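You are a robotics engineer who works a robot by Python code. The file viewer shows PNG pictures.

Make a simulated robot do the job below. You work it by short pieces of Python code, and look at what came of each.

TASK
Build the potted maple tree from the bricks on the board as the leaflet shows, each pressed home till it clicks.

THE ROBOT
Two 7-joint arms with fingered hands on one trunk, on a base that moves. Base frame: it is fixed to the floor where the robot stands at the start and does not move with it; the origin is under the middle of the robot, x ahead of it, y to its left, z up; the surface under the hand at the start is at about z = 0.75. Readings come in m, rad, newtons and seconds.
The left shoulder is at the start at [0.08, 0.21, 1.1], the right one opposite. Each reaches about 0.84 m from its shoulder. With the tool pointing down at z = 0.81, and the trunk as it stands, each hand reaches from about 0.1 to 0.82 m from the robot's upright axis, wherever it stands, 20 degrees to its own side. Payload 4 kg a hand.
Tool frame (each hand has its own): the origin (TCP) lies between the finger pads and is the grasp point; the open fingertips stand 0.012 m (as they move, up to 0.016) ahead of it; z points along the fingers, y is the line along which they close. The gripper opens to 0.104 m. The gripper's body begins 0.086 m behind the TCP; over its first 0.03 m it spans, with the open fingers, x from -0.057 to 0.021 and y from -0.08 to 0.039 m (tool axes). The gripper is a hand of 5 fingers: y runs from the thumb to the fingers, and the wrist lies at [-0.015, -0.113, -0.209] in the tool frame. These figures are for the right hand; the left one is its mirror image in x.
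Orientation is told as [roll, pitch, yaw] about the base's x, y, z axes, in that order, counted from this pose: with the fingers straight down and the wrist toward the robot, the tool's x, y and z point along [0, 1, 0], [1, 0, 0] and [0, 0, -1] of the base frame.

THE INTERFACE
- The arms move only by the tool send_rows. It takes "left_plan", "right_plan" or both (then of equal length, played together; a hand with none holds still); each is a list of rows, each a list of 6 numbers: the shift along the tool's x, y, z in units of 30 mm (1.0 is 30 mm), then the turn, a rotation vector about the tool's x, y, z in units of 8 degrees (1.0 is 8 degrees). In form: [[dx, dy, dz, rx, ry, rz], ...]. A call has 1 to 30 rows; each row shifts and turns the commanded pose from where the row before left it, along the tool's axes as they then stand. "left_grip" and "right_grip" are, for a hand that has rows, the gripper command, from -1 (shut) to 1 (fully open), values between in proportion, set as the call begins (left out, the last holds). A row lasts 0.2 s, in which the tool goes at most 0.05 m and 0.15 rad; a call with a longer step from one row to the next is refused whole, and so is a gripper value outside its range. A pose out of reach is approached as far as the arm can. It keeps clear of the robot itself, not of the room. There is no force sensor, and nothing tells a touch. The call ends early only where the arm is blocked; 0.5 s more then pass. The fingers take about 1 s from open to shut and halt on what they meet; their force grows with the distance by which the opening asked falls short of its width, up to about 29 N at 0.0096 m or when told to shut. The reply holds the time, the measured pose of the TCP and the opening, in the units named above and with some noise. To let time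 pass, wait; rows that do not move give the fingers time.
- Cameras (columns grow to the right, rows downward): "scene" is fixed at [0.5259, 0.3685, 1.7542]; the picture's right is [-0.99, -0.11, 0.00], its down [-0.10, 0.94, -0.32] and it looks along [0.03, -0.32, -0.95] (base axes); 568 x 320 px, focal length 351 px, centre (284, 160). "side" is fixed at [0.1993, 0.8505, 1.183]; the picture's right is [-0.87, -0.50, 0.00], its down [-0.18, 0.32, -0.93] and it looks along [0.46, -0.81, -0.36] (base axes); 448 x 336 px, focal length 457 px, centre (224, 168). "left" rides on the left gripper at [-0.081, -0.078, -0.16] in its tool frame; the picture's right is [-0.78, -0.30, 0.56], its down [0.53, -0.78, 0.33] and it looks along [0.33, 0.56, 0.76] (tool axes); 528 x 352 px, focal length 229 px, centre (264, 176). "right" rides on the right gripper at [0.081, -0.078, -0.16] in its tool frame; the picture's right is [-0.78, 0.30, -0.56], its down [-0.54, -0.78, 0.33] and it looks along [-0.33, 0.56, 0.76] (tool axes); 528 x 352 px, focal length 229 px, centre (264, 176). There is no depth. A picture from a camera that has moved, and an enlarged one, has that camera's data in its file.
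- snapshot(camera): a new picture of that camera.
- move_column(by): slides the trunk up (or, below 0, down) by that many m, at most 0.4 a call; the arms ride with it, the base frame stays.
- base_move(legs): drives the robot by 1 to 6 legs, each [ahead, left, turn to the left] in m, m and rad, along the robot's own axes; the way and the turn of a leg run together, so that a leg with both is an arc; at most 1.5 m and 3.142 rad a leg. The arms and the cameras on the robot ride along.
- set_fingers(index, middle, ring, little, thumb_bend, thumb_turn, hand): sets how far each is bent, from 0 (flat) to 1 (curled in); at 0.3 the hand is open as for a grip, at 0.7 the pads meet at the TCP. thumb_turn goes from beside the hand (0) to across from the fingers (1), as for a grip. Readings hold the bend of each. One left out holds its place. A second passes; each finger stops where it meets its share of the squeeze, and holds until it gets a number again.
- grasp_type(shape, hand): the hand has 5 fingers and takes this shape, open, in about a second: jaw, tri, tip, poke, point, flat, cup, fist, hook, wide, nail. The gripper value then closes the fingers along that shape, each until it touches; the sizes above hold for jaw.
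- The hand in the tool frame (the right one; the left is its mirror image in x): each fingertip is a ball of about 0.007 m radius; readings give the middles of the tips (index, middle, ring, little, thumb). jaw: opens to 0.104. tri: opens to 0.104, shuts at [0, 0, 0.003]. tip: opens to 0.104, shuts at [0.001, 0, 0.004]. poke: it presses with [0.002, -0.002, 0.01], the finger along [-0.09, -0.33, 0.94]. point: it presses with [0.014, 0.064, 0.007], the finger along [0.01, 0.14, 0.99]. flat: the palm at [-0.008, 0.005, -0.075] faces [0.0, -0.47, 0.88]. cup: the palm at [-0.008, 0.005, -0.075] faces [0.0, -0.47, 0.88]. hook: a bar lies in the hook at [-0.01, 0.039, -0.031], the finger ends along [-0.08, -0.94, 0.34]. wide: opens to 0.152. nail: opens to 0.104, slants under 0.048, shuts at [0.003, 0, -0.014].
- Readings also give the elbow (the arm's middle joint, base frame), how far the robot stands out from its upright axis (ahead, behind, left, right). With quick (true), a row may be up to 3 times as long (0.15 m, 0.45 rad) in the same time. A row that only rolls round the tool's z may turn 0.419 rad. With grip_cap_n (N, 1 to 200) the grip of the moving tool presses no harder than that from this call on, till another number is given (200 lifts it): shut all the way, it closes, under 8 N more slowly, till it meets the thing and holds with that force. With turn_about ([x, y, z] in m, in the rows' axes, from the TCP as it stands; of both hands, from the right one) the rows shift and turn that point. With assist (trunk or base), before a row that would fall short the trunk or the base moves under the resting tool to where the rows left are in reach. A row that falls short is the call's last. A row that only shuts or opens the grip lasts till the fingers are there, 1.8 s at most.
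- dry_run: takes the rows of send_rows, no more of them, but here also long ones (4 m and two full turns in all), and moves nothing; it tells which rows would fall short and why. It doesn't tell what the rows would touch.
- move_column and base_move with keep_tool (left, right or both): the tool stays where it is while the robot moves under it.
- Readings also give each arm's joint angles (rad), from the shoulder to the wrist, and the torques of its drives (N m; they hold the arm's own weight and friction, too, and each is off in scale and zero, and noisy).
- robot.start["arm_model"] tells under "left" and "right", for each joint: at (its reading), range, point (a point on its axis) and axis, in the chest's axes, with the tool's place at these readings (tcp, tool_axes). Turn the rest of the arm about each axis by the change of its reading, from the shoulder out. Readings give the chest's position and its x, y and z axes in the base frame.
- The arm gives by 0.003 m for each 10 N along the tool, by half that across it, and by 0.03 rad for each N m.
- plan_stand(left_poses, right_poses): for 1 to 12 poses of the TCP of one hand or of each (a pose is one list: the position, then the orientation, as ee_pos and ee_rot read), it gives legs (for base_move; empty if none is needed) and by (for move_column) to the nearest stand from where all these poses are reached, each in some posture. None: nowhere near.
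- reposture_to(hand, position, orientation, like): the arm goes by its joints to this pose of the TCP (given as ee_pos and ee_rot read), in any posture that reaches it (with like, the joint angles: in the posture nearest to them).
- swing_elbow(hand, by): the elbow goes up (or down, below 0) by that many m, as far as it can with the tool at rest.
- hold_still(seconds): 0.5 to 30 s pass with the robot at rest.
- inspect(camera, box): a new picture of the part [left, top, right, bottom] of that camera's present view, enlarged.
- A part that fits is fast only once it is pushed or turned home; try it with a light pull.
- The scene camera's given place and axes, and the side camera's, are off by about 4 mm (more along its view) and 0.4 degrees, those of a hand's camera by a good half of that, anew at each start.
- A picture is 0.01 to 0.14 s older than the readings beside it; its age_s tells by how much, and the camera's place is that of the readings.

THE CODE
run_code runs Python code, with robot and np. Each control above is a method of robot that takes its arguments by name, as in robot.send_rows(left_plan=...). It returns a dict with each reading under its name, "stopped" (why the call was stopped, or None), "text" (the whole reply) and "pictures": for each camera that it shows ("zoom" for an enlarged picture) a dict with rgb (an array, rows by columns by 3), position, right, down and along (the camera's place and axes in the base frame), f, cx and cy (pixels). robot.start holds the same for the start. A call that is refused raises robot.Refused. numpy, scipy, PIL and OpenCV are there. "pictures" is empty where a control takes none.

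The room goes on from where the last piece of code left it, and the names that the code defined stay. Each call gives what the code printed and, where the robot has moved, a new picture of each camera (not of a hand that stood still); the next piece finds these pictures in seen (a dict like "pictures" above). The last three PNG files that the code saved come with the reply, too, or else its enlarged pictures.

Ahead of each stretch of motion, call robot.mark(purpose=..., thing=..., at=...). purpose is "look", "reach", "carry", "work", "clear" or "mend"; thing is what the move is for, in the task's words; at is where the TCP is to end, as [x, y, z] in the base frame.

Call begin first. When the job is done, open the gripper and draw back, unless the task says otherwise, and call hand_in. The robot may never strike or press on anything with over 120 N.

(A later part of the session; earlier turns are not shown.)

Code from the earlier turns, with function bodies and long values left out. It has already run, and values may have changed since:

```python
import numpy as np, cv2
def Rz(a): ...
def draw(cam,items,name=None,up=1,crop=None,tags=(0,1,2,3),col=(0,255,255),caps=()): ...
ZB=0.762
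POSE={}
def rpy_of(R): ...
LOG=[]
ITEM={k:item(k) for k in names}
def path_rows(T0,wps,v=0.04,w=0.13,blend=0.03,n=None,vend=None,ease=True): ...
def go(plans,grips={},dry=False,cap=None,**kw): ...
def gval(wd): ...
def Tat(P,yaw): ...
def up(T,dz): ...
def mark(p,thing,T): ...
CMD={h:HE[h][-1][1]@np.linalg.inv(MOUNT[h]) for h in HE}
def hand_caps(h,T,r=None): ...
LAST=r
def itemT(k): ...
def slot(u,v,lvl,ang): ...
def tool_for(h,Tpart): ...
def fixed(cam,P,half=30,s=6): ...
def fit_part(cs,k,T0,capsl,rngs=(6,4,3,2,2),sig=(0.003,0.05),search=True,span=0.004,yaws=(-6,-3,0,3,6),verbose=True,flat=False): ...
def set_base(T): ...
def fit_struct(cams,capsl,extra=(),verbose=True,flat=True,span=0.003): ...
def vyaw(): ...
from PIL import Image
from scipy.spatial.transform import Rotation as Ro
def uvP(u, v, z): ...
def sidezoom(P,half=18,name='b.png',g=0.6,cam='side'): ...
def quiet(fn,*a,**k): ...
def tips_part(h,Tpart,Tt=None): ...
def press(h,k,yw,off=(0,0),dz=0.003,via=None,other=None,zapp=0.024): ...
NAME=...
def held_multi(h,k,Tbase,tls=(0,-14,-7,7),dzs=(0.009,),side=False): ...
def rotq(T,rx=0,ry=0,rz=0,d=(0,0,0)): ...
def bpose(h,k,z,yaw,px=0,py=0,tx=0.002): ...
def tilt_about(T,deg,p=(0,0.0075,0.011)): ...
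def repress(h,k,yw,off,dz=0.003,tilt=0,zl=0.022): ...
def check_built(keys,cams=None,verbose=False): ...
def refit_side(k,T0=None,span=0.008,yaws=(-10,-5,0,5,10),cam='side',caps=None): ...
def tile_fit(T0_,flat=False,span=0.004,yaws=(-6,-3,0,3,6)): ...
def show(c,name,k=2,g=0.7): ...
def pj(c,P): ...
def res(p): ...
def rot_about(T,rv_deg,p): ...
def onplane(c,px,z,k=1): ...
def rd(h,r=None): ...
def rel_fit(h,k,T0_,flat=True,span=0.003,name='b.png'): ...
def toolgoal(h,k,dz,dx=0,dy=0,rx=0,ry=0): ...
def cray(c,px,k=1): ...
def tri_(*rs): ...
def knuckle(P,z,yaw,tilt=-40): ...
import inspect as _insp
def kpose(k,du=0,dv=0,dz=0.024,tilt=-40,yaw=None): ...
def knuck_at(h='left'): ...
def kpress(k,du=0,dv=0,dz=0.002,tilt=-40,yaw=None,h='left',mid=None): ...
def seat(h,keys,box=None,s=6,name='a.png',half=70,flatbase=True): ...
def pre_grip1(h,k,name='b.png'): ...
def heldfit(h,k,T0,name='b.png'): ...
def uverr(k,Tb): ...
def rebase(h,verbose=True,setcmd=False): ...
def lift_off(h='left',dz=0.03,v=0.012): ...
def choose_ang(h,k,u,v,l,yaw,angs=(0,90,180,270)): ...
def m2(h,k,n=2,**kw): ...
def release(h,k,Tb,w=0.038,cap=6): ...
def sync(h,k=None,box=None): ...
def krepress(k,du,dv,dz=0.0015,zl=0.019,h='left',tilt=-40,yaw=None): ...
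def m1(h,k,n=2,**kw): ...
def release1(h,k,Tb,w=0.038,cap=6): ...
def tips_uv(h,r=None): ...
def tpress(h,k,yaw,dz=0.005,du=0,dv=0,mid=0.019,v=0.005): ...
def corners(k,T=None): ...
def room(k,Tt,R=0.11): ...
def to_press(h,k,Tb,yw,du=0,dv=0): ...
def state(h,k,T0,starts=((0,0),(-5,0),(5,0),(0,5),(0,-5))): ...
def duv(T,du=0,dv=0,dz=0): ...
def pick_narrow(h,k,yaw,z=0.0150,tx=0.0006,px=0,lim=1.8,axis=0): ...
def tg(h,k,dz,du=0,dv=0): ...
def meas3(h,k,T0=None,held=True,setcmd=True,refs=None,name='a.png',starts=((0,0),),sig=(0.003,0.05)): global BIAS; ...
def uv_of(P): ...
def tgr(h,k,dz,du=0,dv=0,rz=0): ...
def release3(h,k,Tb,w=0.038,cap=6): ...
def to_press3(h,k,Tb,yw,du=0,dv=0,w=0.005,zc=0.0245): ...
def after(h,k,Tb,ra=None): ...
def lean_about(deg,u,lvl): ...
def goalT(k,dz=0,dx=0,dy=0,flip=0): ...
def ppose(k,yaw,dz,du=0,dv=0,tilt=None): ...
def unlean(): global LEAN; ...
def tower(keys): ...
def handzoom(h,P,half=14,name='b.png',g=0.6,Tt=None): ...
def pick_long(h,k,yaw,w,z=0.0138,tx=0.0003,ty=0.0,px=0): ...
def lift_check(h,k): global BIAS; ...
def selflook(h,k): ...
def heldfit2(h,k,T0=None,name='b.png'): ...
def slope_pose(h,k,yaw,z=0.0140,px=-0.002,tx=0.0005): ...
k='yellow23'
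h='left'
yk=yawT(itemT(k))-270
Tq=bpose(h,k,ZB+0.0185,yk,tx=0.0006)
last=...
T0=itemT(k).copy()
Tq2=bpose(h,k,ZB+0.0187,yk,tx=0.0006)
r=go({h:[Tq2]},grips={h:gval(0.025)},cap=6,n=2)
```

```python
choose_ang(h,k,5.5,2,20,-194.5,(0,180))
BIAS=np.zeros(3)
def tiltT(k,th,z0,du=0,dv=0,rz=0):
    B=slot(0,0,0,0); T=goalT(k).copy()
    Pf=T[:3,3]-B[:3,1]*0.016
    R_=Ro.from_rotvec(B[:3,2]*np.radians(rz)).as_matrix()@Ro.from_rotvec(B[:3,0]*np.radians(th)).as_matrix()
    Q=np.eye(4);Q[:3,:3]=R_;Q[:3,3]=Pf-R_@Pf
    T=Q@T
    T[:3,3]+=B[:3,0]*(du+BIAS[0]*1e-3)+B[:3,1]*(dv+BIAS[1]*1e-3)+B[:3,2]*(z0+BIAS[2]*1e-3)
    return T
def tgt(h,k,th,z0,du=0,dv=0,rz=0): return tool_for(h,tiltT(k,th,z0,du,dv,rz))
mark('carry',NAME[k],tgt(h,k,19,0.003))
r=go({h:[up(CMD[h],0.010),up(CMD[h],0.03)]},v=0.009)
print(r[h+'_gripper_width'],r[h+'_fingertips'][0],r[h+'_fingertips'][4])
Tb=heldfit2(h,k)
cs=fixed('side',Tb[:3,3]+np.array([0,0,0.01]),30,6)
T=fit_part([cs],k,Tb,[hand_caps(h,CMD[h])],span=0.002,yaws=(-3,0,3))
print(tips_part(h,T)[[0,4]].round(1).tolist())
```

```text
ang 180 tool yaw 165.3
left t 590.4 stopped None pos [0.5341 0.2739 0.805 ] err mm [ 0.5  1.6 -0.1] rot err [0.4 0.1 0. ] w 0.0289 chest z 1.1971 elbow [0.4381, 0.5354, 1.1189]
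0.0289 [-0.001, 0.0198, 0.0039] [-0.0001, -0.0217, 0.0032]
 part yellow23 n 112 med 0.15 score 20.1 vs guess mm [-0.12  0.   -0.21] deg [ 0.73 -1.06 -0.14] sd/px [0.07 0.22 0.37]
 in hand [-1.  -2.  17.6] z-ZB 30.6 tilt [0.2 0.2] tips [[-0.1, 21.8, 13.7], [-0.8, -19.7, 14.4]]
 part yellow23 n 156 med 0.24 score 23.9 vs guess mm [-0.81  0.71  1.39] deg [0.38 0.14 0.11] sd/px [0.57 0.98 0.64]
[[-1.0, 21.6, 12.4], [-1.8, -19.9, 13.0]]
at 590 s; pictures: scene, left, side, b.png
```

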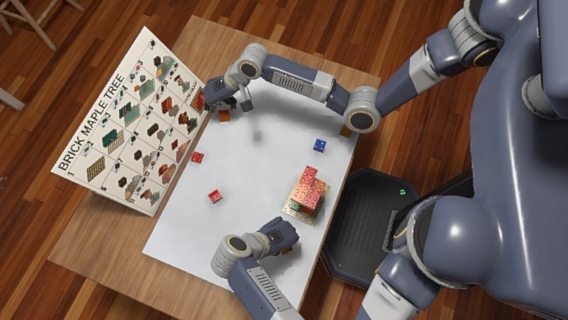

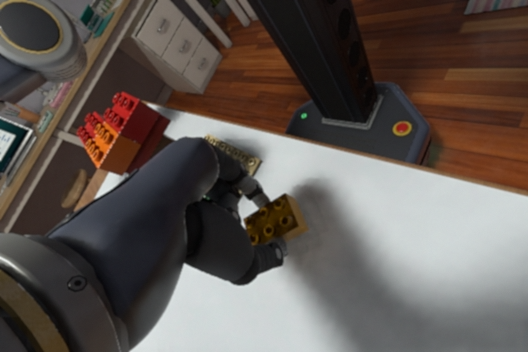

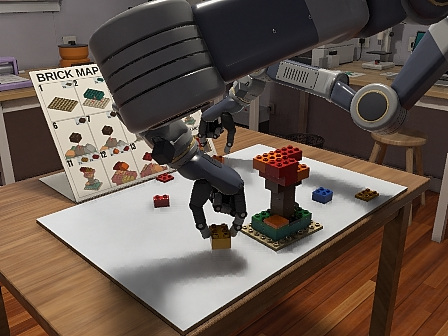

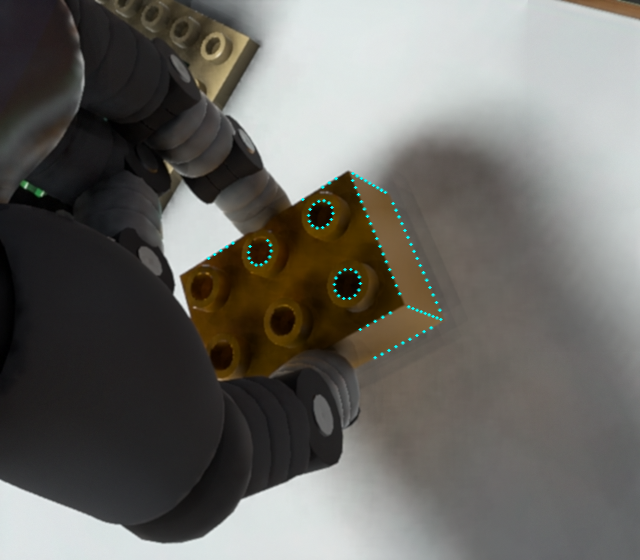

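```python
sidezoom(Tb[:3,3]+np.array([0,0,0.02]),half=28,name='c.png',g=0.5)
Tg=tgt(h,k,19,0.003)
tp=np.array(LAST[h+'_fingertips'])
print([np.round(uv_of(Tg[:3,:3]@t+Tg[:3,3]),2).tolist() for t in tp], np.degrees(rpy_of(Tg[:3,:3])).round(1),Tg[:3,3])
W1=Tat([0.530,0.268,0.90],-146)
W2=Tat([0.520,0.235,0.955],-156)
W3=tgt(h,k,19,0.045,0.0,-0.003)
W4=tgt(h,k,19,0.014,0.004,-0.004)
r=go({h:[W1,W2,W3,W4]},dry=True,v=0.02)
print(W3[:3,3],W4[:3,3])
```

```text
[[5.5, 0.38, 142.09], [6.03, 0.44, 209.26], [7.11, 0.45, 215.47], [7.87, 0.32, 221.23], [5.55, 2.82, 156.25]] [  0.2  19.  165.5] [0.4645 0.1121 0.9085]
18 rows; every row is in reach
left fingertips at the last pose, as now bent (base frame): [[0.442, 0.114, 0.911], [0.441, 0.105, 0.978], [0.437, 0.088, 0.985], [0.432, 0.077, 0.99], [0.48, 0.103, 0.926]]
[0.4616 0.1129 0.9505] [0.4596 0.1093 0.9195]
at 590 s; pictures: scene, side, c.png
```

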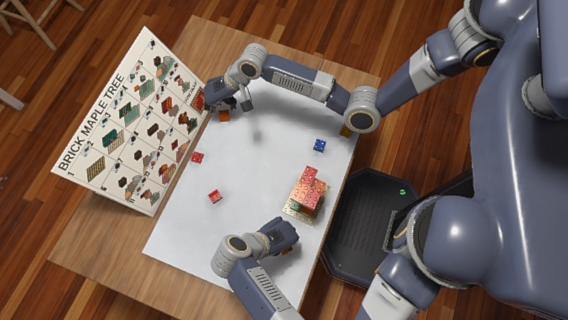

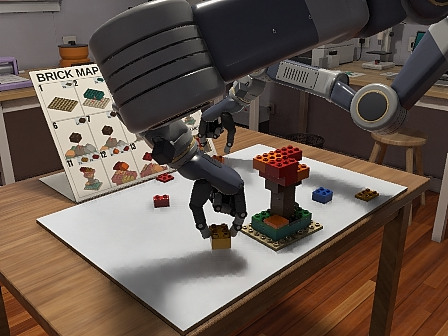

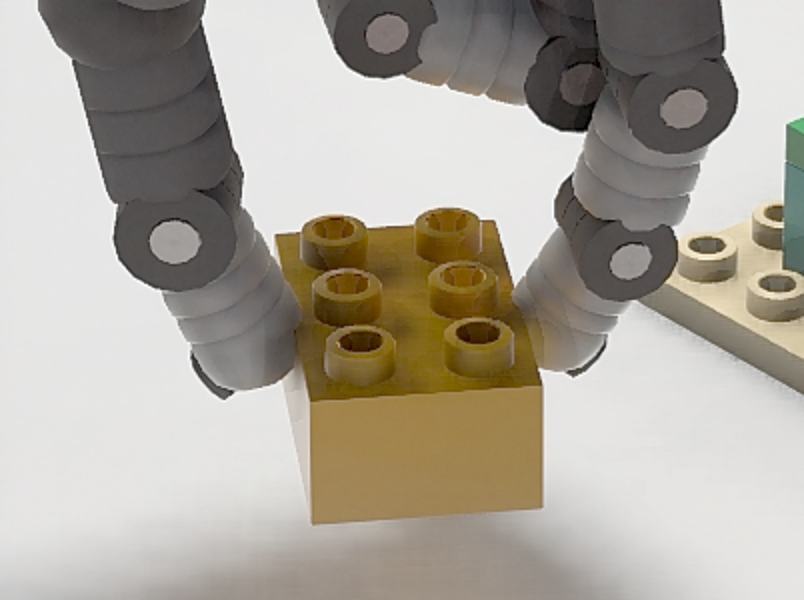

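```python
W3=tgt(h,k,20,0.045,0.004,-0.005)
W4=tgt(h,k,20,0.014,0.006,-0.006)
mark('carry',NAME[k],tgt(h,k,20,0.003))
r=go({h:[W1,W2,W3,W4]},v=0.018)
def measT(h,k,**kw):
    Tb,d=meas3(h,k,**kw)
    B=slot(0,0,0,0); g=goalT(k)
    C=corners(k,Tb)
    out=[]
    for c in C:
        q=(c-g[:3,3])@B[:3,:3]*1e3-BIAS
        out.append([round(q[0]-np.sign(q[0])*23.9,2),round(q[1]-np.sign(q[1])*15.9,2),round(q[2],2), ('R' if q[0]>0 else 'L')+('B' if q[1]>0 else 'F')])
    print(' bottom corners vs nominal',[[float(a),float(b),float(c),e] for a,b,c,e in out])
    return Tb,d
Tb,d=measT(h,k,refs=['red23b','orange23','orange24','red23a'])
```

```text
left t 594.9 stopped None pos [0.4591 0.1051 0.9183] err mm [ 2.3 -2.8 -1.3] rot err [ 0.4  0.  -0. ] w 0.0294 chest z 1.1968 elbow [0.577, 0.3626, 1.208]
base n 1002 med 0.6 score 7.6 moved mm [-4.38  1.8  -0.  ] deg [-0.    0.   -3.16]
locate n 430 med 0.51 score 10.1 shift mm [-1.8 -1.2 -0.2] poor {'orange24': 1.62, 'red23a': 1.06, 'orange23':
part yellow23 n 209 med 0.38 score 16.1 vs gu
   ref red23b [ 0.11  0.55 -0.67] part red23b n 223 med 0.52 score 11.0 vs
   ref orange23 [ 0.22 -0.08 -0.26] part orange23 n 178 med 0.42 score 9.7 v
   ref orange24 [-0.39 -0.13  0.65] part orange24 n 46 med 0.49 score 5.4 vs
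   ref red23a [0.15 0.33 0.23] part red23a n 100 med 0.43 score 9.6 vs 
 => uvz err [11.11  7.41 15.45] rot u,v,z [24.19  3.6   4.26] in hand [-0.6 -1.5 18.8]
 bottom corners vs nominal [[12.07, 6.72, 9.95, 'LF'], [10.18, 4.03, 23.12, 'LB'], [10.16, 8.11, 20.94, 'RB'], [12.05, 10.8, 7.77, 'RF']]
at 595 s; pictures: scene, left, side, a.png
```

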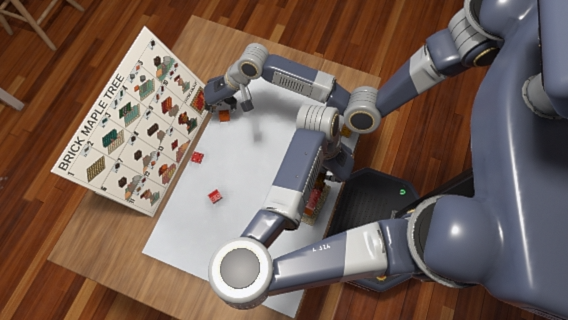

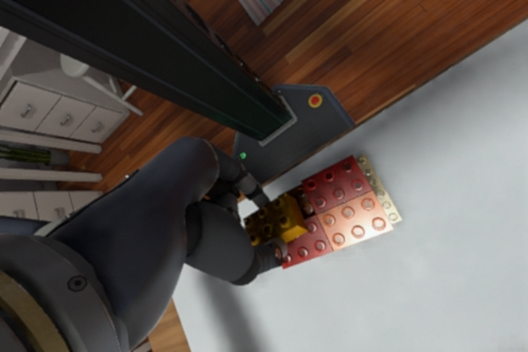

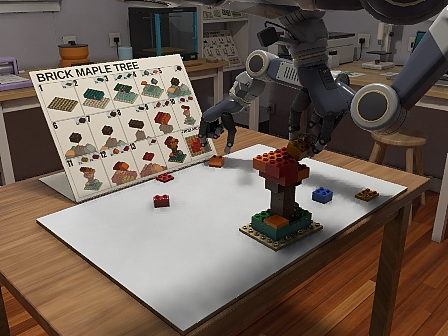

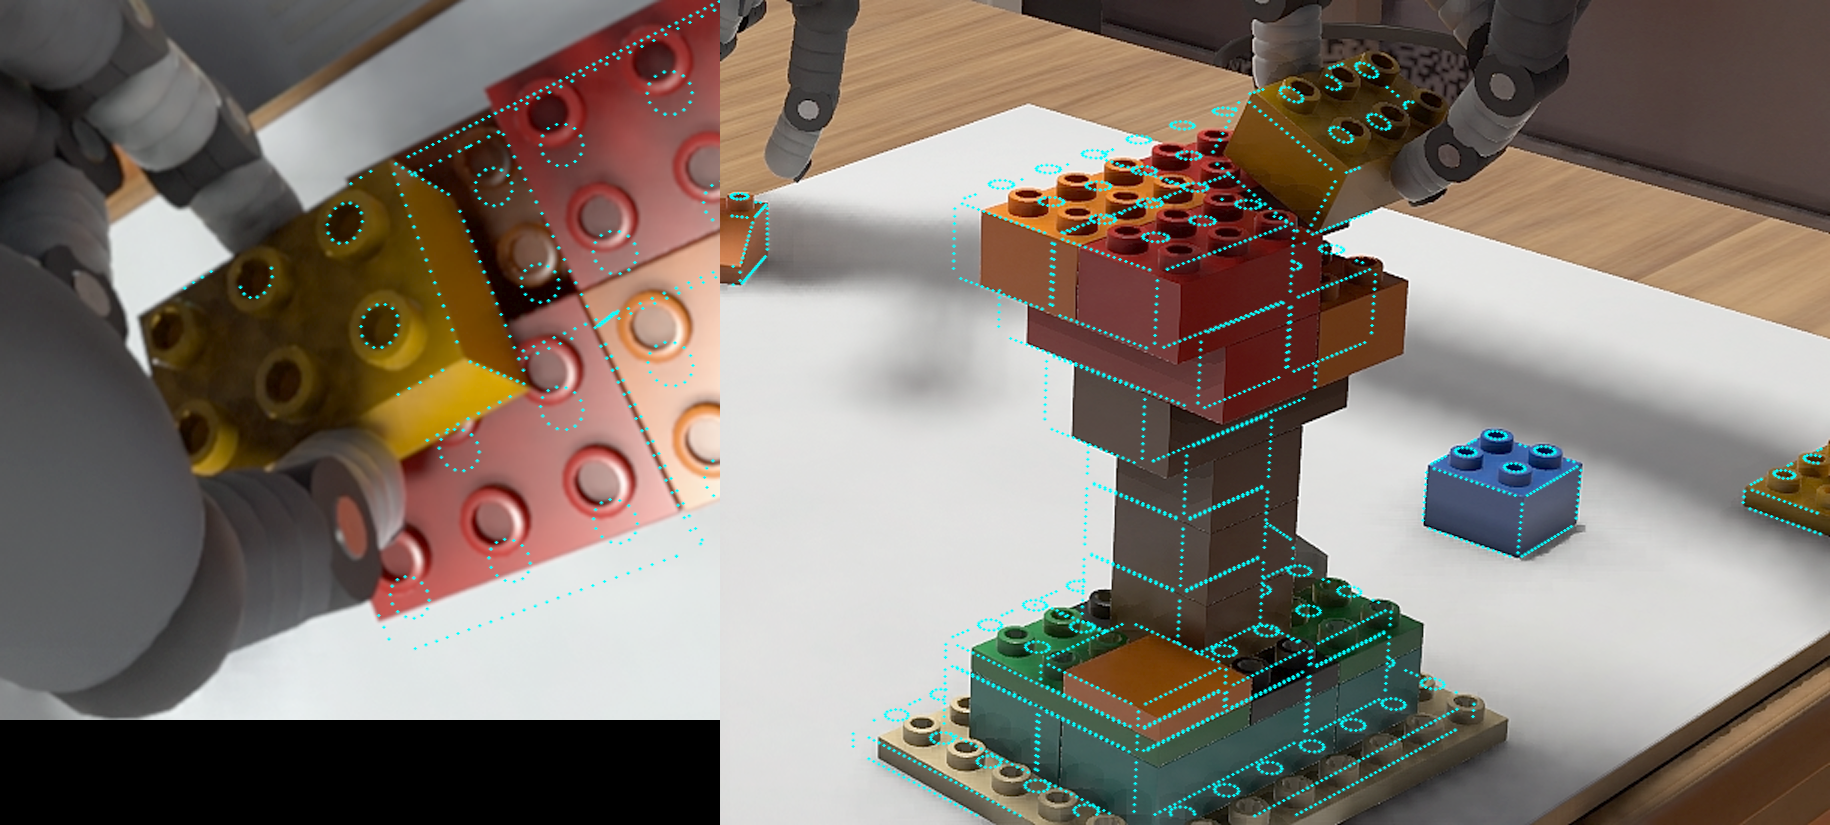

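```python
ims=[r_['pictures']['side']['rgb'] for r_ in LOG[-12:] if r_.get('pictures') and 'side' in r_['pictures']]
print(len(ims))
now=robot.snapshot(camera='side')['pictures']['side']['rgb']
row=[cv2.resize(im[120:260,225:345],None,fx=5,fy=5,interpolation=cv2.INTER_CUBIC) for im in ([ims[0],ims[-2],ims[-1]] if len(ims)>2 else [])+[now]]
Image.fromarray(np.hstack(row)).save('a.png')
print(itemT('base'),vyaw())
print(LOG[-1]['text'])
```

```text
0
[[ 0.3088 -0.9511  0.      0.4902]
 [ 0.9511  0.3088 -0.      0.1318]
 [ 0.      0.      1.      0.7563]
 [ 0.      0.      0.      1.    ]] -17.989389287047374
clock: 594.9
left_ee_pos: [0.4563, 0.1061, 0.9218]
left_ee_rot: [-0.004, 0.347, 2.885]
left_gripper_width: 0.0294
left_shape: tip
left_bend: [0.6, 1.0, 1.0, 1.0, 0.58, 1.0]
left_fingertips: [[-0.001, 0.0198, 0.0039], [0.0084, -0.0017, -0.0589], [0.0249, -0.005, -0.0651], [0.037, -0.0049, -0.0712], [-0.0003, -0.0219, 0.0016]]
left_joint angles: [0.442, 1.597, -1.747, 2.021, 1.817, -1.414, -1.616]
left_joint torques: [0.89, 8.86, 1.62, 0.38, 0.19, -0.03, 0.07]
left_elbow: [0.577, 0.3626, 1.208]
right_ee_pos: [0.7563, -0.0976, 0.8042]
right_ee_rot: [0.002, 0.0, 0.217]
right_gripper_width: 0.0378
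right_shape: tip
right_bend: [0.55, 0.93, 0.95, 0.96, 0.55, 1.0]
right_fingertips: [[0.0003, 0.0259, 0.0045], [-0.0086, -0.0036, -0.047], [-0.0255, -0.0064, -0.0547], [-0.0355, -0.008, -0.0615], [-0.0002, -0.0268, 0.0028]]
right_joint angles: [-0.522, 0.723, 0.588, 1.066, -0.079, -1.112, -0.506]
right_joint torques: [-0.61, 17.74, -1.92, 5.27, 0.36, 0.66, -0.02]
right_elbow: [0.3617, -0.0611, 0.9617]
left joints allow a turn about the tool's z of: [2.967, -1.745]
trunk travel left (down, up): [-0.573, 0.267]
robot x, y, heading: [0.1605, 0.1047, -0.246]
stands out: [0.679, 0.27, 0.421, 0.298]
chest position: [0.1625, 0.1012, 1.1968]
chest axes: [[0.9697, -0.2444, -0.0022], [0.2444, 0.9697, -0.0002], [0.0022, -0.0003, 1.0]]
at 595 s; pictures: a.png
```

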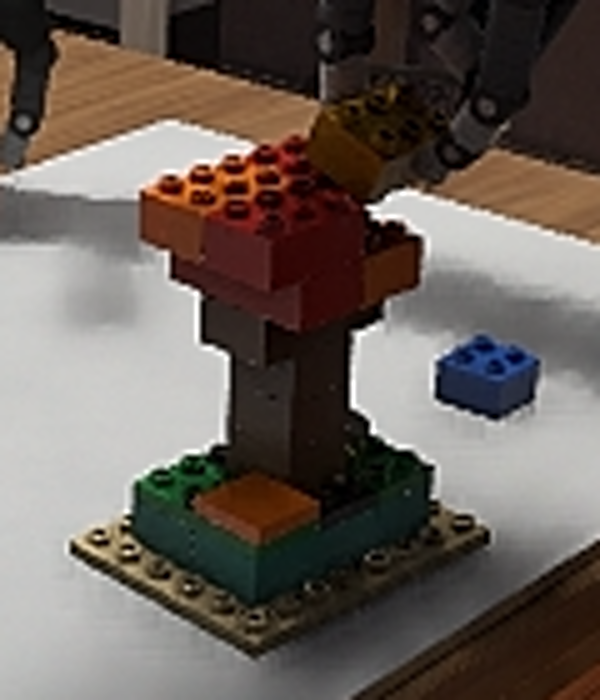

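```python
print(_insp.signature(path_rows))
cs=fixed('side',uvP(4,3,0.075),62,5)
capsL=hand_caps('left',CMD['left'])
Tb0=itemT('base').copy()
best=None
for dx,dy,da in [(-0.006,0,0),(-0.009,0,-3),(-0.006,-0.004,-3),(-0.009,0.003,0)]:
    T=Tb0.copy(); T[:3,:3]=Rz(np.radians(da))@T[:3,:3]; T[:3,3]+=[dx,dy,0]; set_base(T)
    _,s_=quiet(fit_struct,[cs],[capsL],span=0.005); print(s_.strip(),itemT('base')[:2,3],vyaw())
    sc=float(s_.split('score')[1].split()[0])
    if best is None or sc>best[0]: best=(sc,itemT('base').copy())
set_base(best[1])
draw(cs,[ITEM[j] for j in ITEM],caps=capsL,up=1.5,name='a.png')
sidezoom(uvP(4,3,0.08),half=58,name='c.png',g=0.5)
```

```text
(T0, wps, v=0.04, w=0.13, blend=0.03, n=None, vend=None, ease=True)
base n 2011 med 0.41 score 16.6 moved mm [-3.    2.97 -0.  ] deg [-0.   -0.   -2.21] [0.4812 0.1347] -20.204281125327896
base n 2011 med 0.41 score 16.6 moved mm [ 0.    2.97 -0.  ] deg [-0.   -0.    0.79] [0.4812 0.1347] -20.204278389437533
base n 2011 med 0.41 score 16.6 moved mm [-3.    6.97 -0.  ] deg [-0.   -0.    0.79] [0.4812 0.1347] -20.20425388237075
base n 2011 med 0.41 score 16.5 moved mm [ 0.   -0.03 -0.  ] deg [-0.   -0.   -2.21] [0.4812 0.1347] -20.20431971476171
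at 595 s; pictures: a.png, c.png
```

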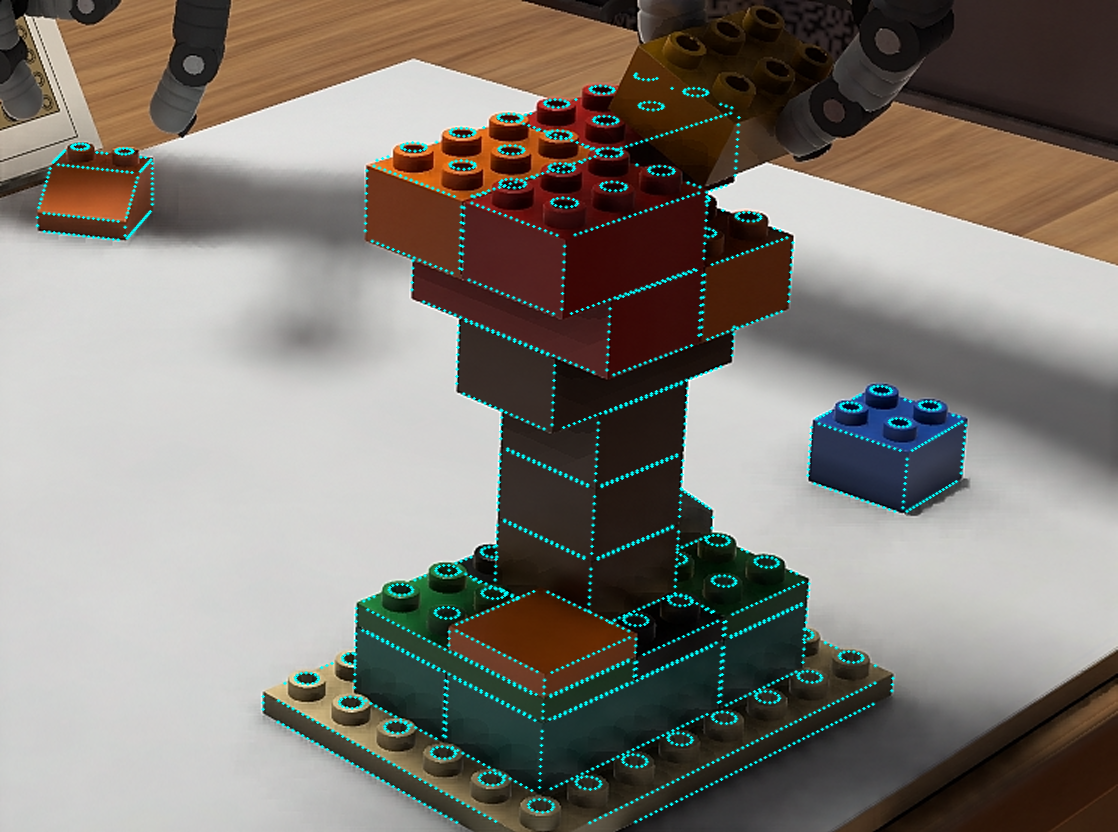

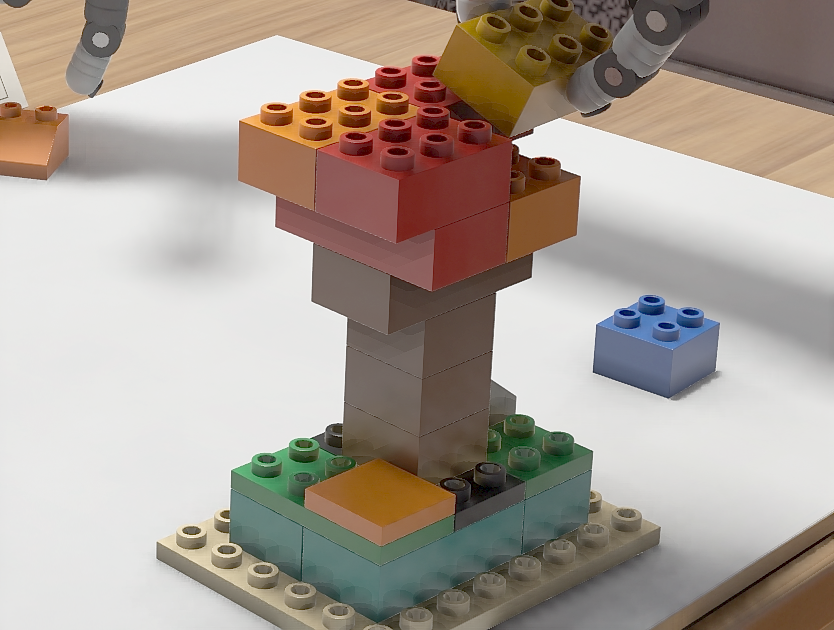

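```python
print(type(POSE), POSE.get('base') if isinstance(POSE,dict) else None)
BIAS=np.zeros(3)
Tb,d=measT(h,k,refs=['red23b','orange23','orange24','red23a'])
print(np.degrees(rpy_of(CMD[h][:3,:3])),CMD[h][:3,3],tips_uv(h).tolist())
print([(j['at'],j['range']) for j in robot.start['arm_model']['left']['joints']] if 'joints' in robot.start['arm_model']['left'] else robot.start['arm_model']['left'])
```

```text
<class 'dict'> [0.492  0.1029 1.2853]
base n 1938 med 0.43 score 16.8 moved mm [ 0.01  0.   -0.  ] deg [-0.   -0.    0.05]
locate n 594 med 0.33 score 19.8 shift mm [ 1.5 -1.7  1.2] poor {}
part yellow23 n 254 med 0.35 score 21.9 vs gu
   ref red23b [ 0.12 -0.14 -0.37] part red23b n 362 med 0.26 score 20.6 vs
   ref orange23 [ 0.16 -0.07 -0.36] part orange23 n 305 med 0.33 score 21.4 
   ref orange24 [-0.   -0.1  -0.16] part orange24 n 115 med 0.15 score 20.1 
   ref red23a [0.07 0.1  0.04] part red23a n 180 med 0.26 score 23.6 vs
 => uvz err [10.69 13.01 18.85] rot u,v,z [22.98  2.49  4.89] in hand [-0.9 -2.5 17.4]
 bottom corners vs nominal [[11.89, 12.04, 13.19, 'LF'], [9.51, 9.58, 25.72, 'LB'], [9.49, 13.98, 24.51, 'RB'], [11.87, -15.37, 11.98, 'RB']]
[ -0.5928  19.8063 165.1114] [0.4581 0.1042 0.9183] [[6.32, 1.22, 151.7], [6.15, 3.61, 167.99]]
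{'at': [1.07041, 1.4008, -0.62064, 1.95198, 1.25419, -2.01289, 0.54472], 'range': [[-1.8675, 1.8675], [-1.15192, 2.16421], [-2.56563, 2.56563], [0.03491, 2.56563], [-2.86234, 2.86234], [-2.00713, 2.00713], [-3.00197, 3.00197]], 'point': [[0.0773, 0.2085, 0.0705], [0.0774, 0.2086, 0.0005], [0.12, 0.2864, -0.0145], [0.2079, 0.4712, -0.0656], [0.2292, 0.4113, 0.009], [0.302, 0.3155, 0.1737], [0.3443, 0.3156, 0.118]], 'axis': [[-0.0023, -0.0013, 1.0], [0.8774, -0.4798, 0.0014], [-0.4733, -0.8649, 0.167], [0.6679, -0.476, -0.5722], [-0.3571, 0.4696, -0.8075], [-0.4126, -0.8548, -0.3147], [-0.6046, -0.0013, 0.7965]], 'slides': [False, False, False, False, False, False, False], 'tcp': [0.4162, 0.3008, -0.0351], 'tool_axes': [[-0.0001, 1.0, 0.0016], [1.0, 0.0001, 0.0035], [0.0035, 0.0016, -1.0]]}
at 595 s; pictures: a.png
```

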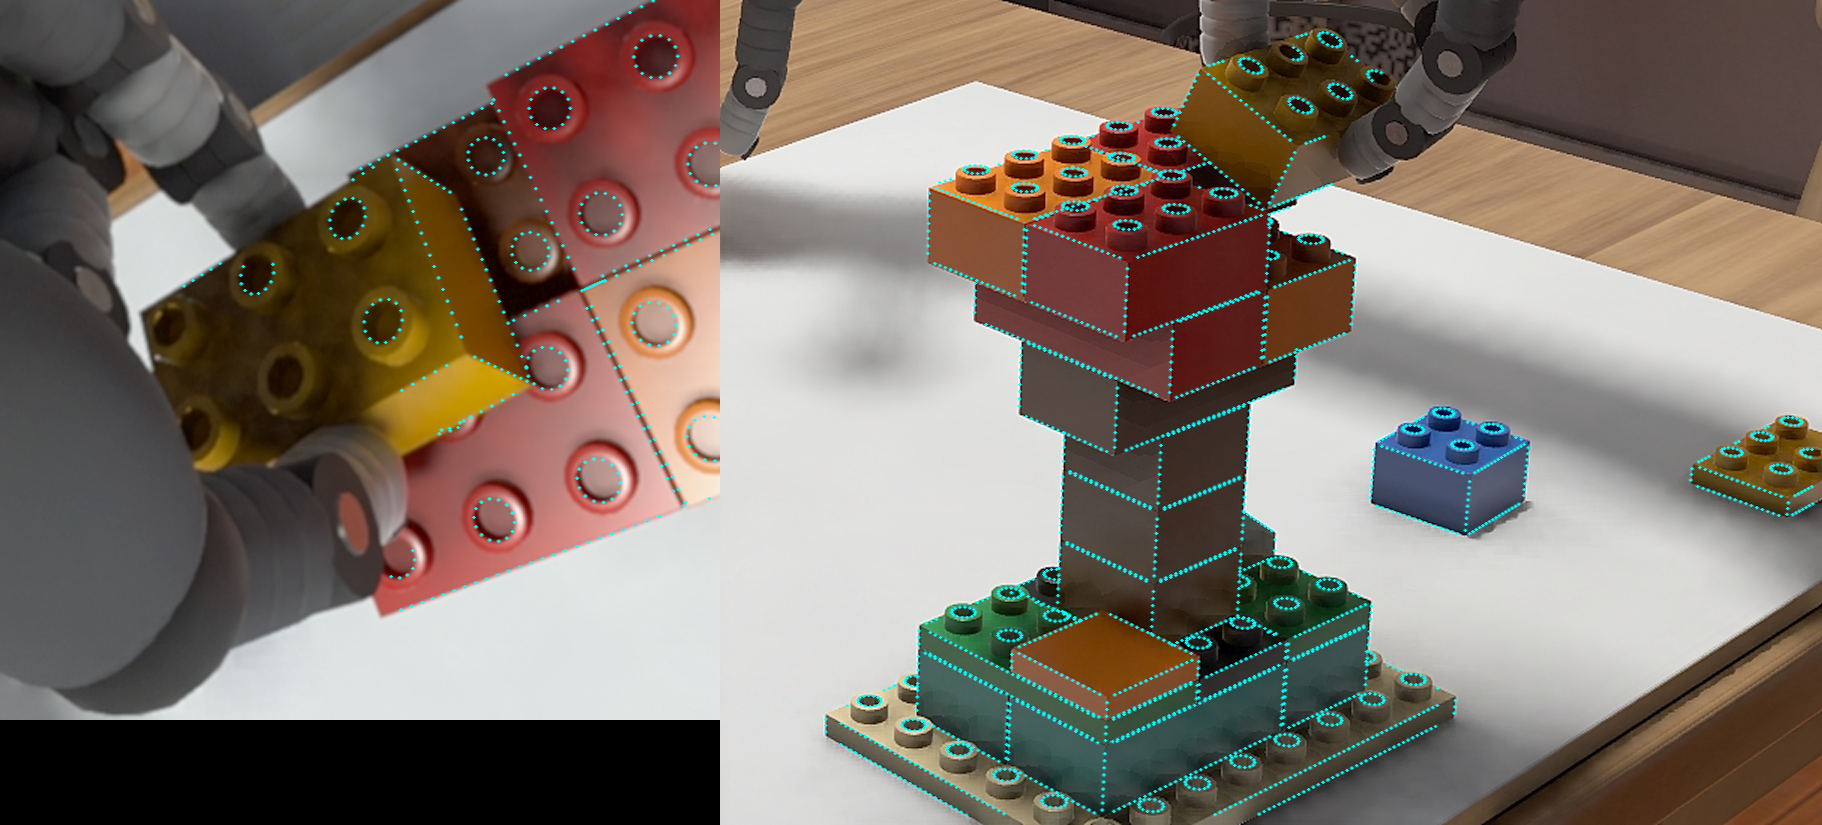

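```python
mark('mend',NAME[k],tgt(h,k,21,0.010,0.004,-0.003))
P0=up(CMD[h],0.004);P1=up(CMD[h],0.008)
P2=tgt(h,k,22,0.020,0.005,-0.003);P3=tgt(h,k,22,0.011,0.004,-0.003)
r=go({h:[P0,P1,P2,P3]},dry=True,v=0.004,blend=0.003)
r=go({h:[P0,P1,P2,P3]},v=0.004,blend=0.003)
def measT(h,k,**kw):
    Tb,d=meas3(h,k,**kw)
    B=slot(0,0,0,0); g=goalT(k)
    out=[]
    for c,c0 in zip(corners(k,Tb),corners(k,g)):
        q=(c-c0)@B[:3,:3]*1e3-BIAS; q0=(c0-g[:3,3])@B[:3,:3]
        out.append((('R' if q0[0]>0 else 'L')+('B' if q0[1]>0 else 'F'),q.round(2).tolist()))
    print(' bottom corners vs nominal',out)
    print(' tips',tips_uv(h).tolist())
    return Tb,d
Tb,d=measT(h,k,refs=['red23b','orange23','orange24','red23a'])
```

```text
11 rows; every row is in reach
left fingertips at the last pose, as now bent (base frame): [[0.427, 0.127, 0.909], [0.425, 0.12, 0.976], [0.42, 0.104, 0.983], [0.414, 0.093, 0.989], [0.463, 0.113, 0.925]]
left t 597.4 stopped None pos [0.4457 0.1196 0.9173] err mm [0.9 2.1 0.6] rot err [ 0.1 -0.1  0.4] w 0.0297 chest z 1.1977 elbow [0.5742, 0.3717, 1.2021]
base n 1957 med 0.43 score 16.7 moved mm [ 0.27 -0.37 -0.  ] deg [-0.  -0.   0.3]
locate n 884 med 0.47 score 21.0 shift mm [ 0.3 -2.3  0.2] poor {'teal2': 0.8, 'teal1': 1.43, 'green1': 0.91, 
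part yellow23 n 247 med 0.35 score 22.6 vs gu
   ref red23b [ 0.01 -0.07 -0.45] part red23b n 392 med 0.4 score 20.7 vs 
   ref orange23 [ 0.12 -0.01 -0.45] part orange23 n 372 med 0.32 score 21.8 
   ref orange24 [ 0.09  0.09 -0.36] part orange24 n 76 med 0.14 score 20.1 v
   ref red23a [0.11 0.03 0.1 ] part red23a n 247 med 0.38 score 23.7 vs
 => uvz err [ 2.73 -5.44 16.21] rot u,v,z [19.87 -0.76  2.96] in hand [-0.9 -2.  17.5]
 bottom corners vs nominal [('LF', [3.61, -5.63, 10.25]), ('LB', [1.91, -7.58, 21.11]), ('RB', [1.84, -5.26, 22.16]), ('RF', [3.54, -3.31, 11.3])]
 tips [[5.73, 0.09, 149.84], [5.62, 2.51, 164.05]]
at 597 s; pictures: scene, left, side, a.png
```

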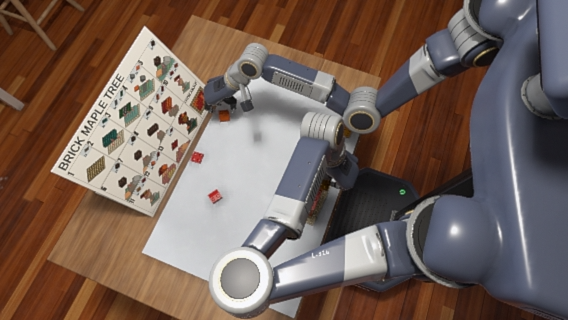

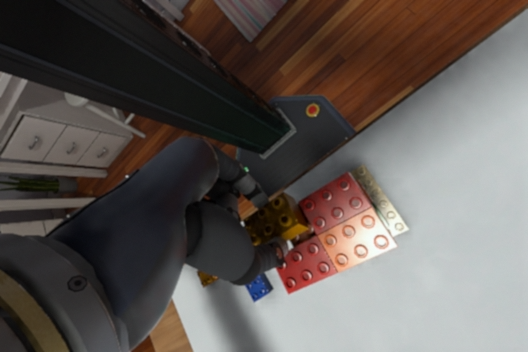

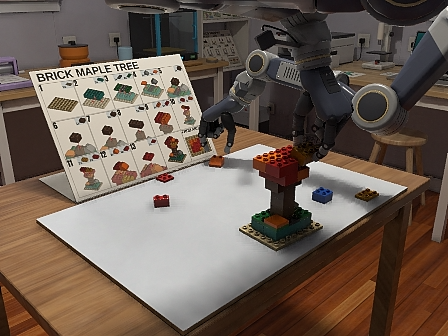

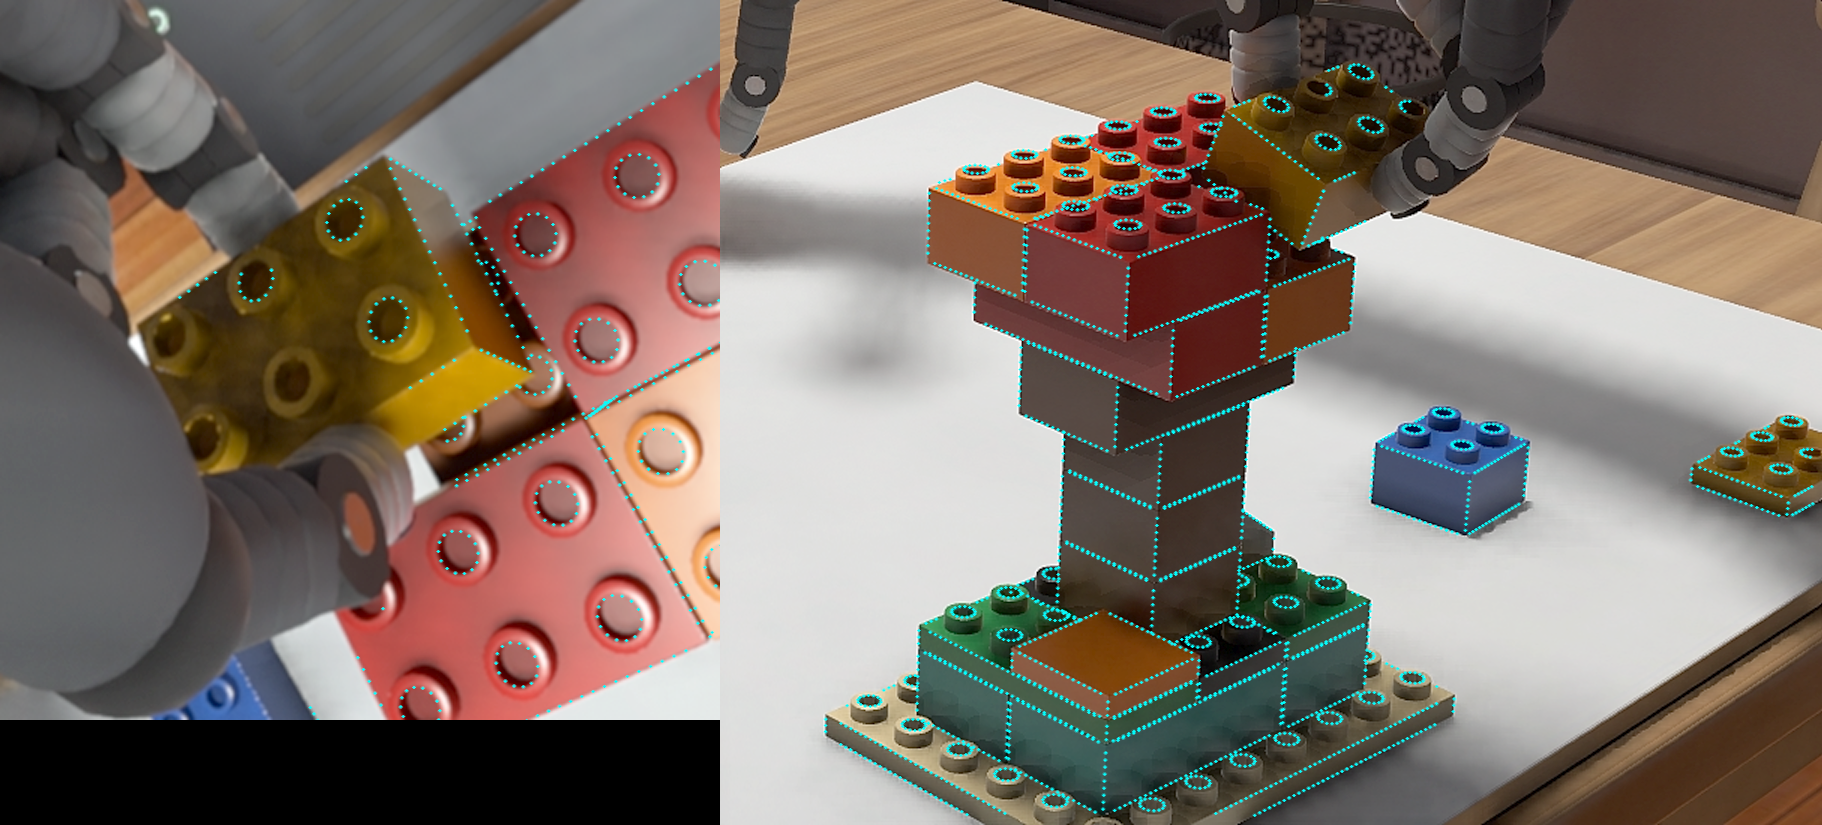

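```python
mark('carry',NAME[k],tgt(h,k,20,0.0033,0.0003,0.0012))
r=go({h:[tgt(h,k,20,0.008,0.0015,-0.001),tgt(h,k,20,0.0062,0.0012,0.0003)]},v=0.002,blend=0.001)
Tb,d=measT(h,k,refs=['red23b','orange23','orange24','red23a'])
```

```text
left t 598.5 stopped None pos [0.4517 0.1193 0.9129] err mm [1.9 1.2 1.5] rot err [-0.6  0.1  0.1] w 0.0281 chest z 1.1977 elbow [0.5743, 0.3712, 1.1996]
base n 1919 med 0.44 score 16.6 moved mm [ 0.   -0.01 -0.  ] deg [-0.   -0.    0.02]
locate n 757 med 0.4 score 21.1 shift mm [ 0.8 -1.5  0.6] poor {'base': 0.78, 'teal1': 0.95}
part yellow23 n 231 med 0.42 score 22.1 vs gu
   ref red23b [ 0.16 -0.1  -0.45] part red23b n 360 med 0.31 score 20.6 vs
   ref orange23 [ 0.16  0.02 -0.42] part orange23 n 312 med 0.34 score 21.7 
   ref orange24 [-0.2  -0.19 -0.07] part orange24 n 58 med 0.13 score 24.1 v
   ref red23a [0.11 0.13 0.07] part red23a n 201 med 0.32 score 23.9 vs
 => uvz err [ 2.   -0.77 11.2 ] rot u,v,z [19.19 -0.7  -2.3 ] in hand [-0.  -1.7 18. ]
 bottom corners vs nominal [('LF', [1.43, 1.13, 5.81]), ('LB', [2.62, -0.67, 16.34]), ('RB', [2.58, -2.66, 16.59]), ('RF', [1.38, -0.86, 6.07])]
 tips [[5.57, 0.39, 145.37], [5.68, 2.86, 159.49]]
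at 598 s; pictures: scene, left, side, a.png
```

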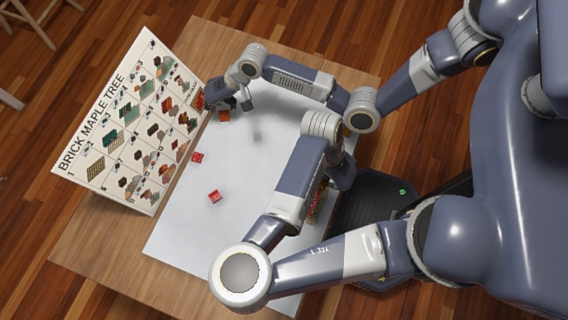

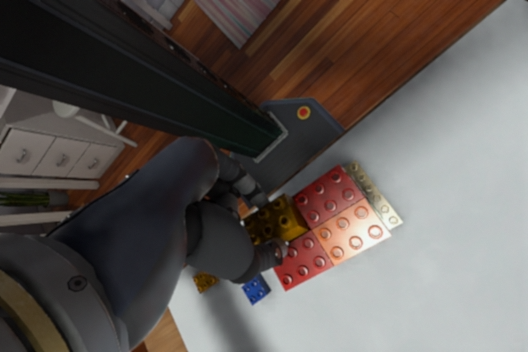

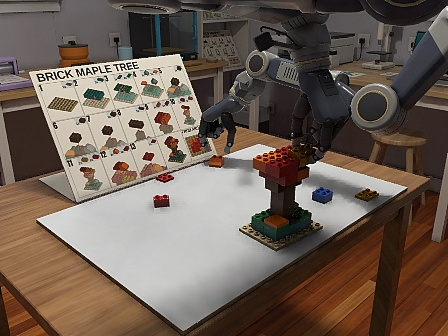

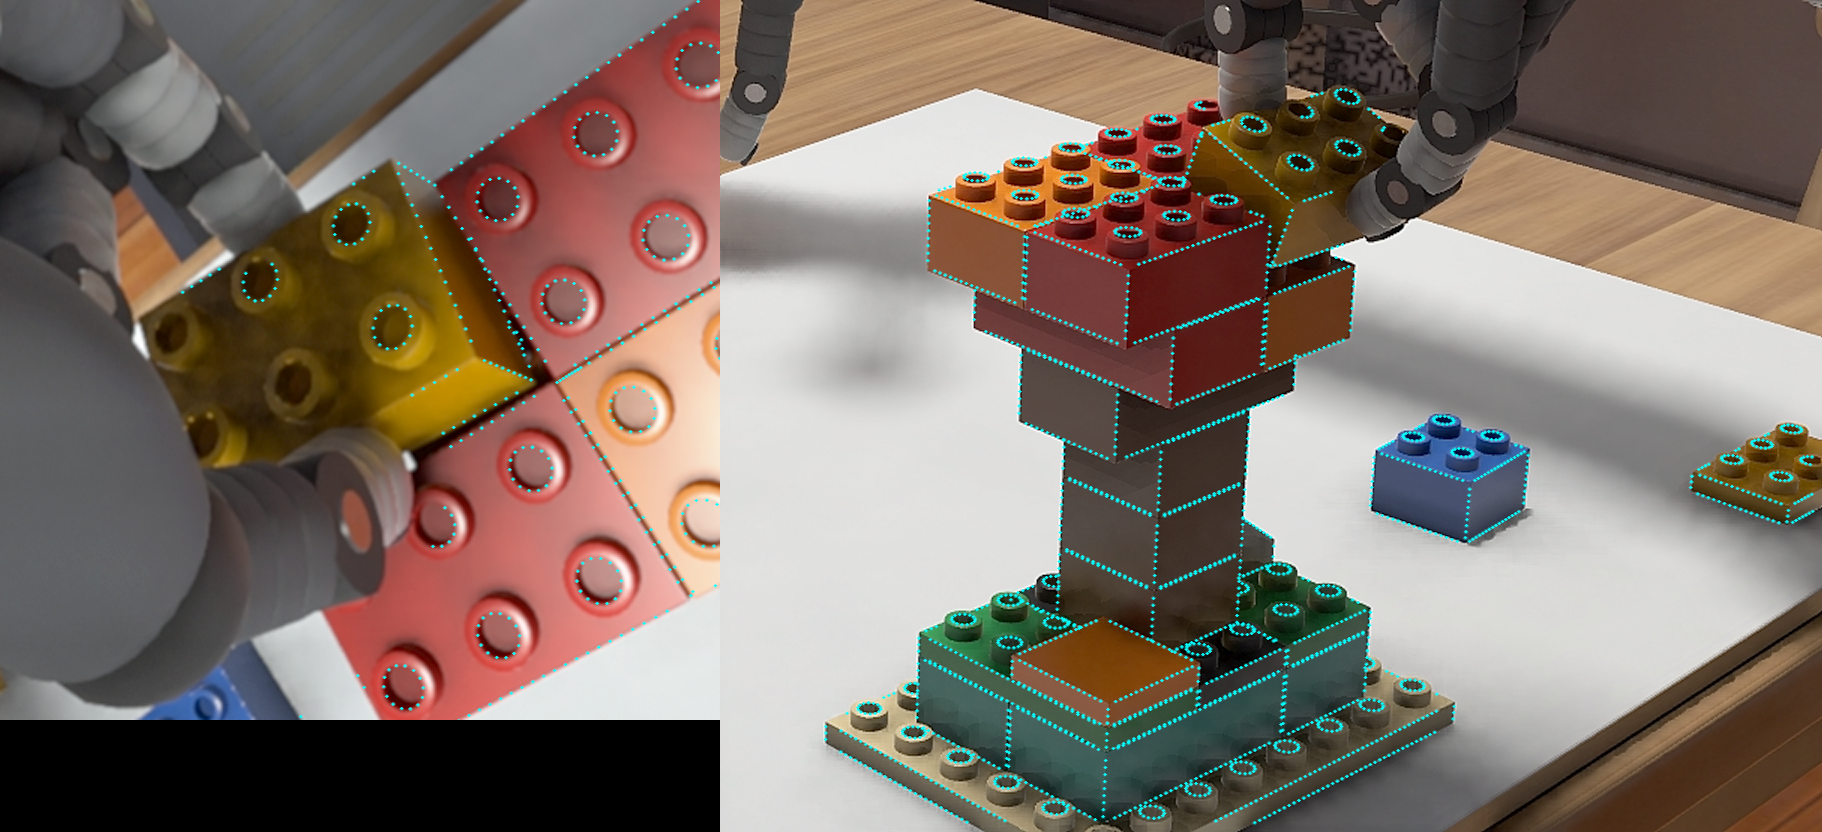

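```python
r=go({h:[tgt(h,k,19.5,0.0047,0.0006,0.0007,rz=-0.5)]},v=0.001,n=3)
Tb,d=measT(h,k,refs=['red23b','orange23','orange24','red23a'])
```

```text
left t 599.2 stopped None pos [0.4509 0.1182 0.9093] err mm [ 0.4 -0.7 -1.1] rot err [-0.6  0.3 -0.3] w 0.0281 chest z 1.1977 elbow [0.5768, 0.3666, 1.2005]
base n 1915 med 0.44 score 16.5 moved mm [-0.    0.01 -0.  ] deg [-0. -0. -0.]
locate n 732 med 0.44 score 21.1 shift mm [ 1.5 -1.7 -0.2] poor {'base': 0.8, 'teal1': 0.98}
part yellow23 n 232 med 0.31 score 22.9 vs gu
   ref red23b [ 0.17 -0.1  -0.45] part red23b n 361 med 0.31 score 20.6 vs
   ref orange23 [ 0.16  0.   -0.42] part orange23 n 311 med 0.34 score 21.8 
   ref orange24 [-1.22 -0.98  0.4 ] part orange24 n 56 med 0.14 score 24.3 v
   ref red23a [0.09 0.17 0.06] part red23a n 199 med 0.33 score 24.0 vs
 => uvz err [ 2.32 -0.01  9.11] rot u,v,z [19.36 -0.55 -0.9 ] in hand [ 0.1 -1.7 17.9]
 bottom corners vs nominal [('LF', [2.11, 1.31, 3.65]), ('LB', [2.55, -0.5, 14.26]), ('RB', [2.54, -1.32, 14.58]), ('RF', [2.1, 0.49, 3.97])]
 tips [[5.62, 0.44, 143.23], [5.68, 2.91, 157.49]]
at 599 s; pictures: scene, side, a.png
```

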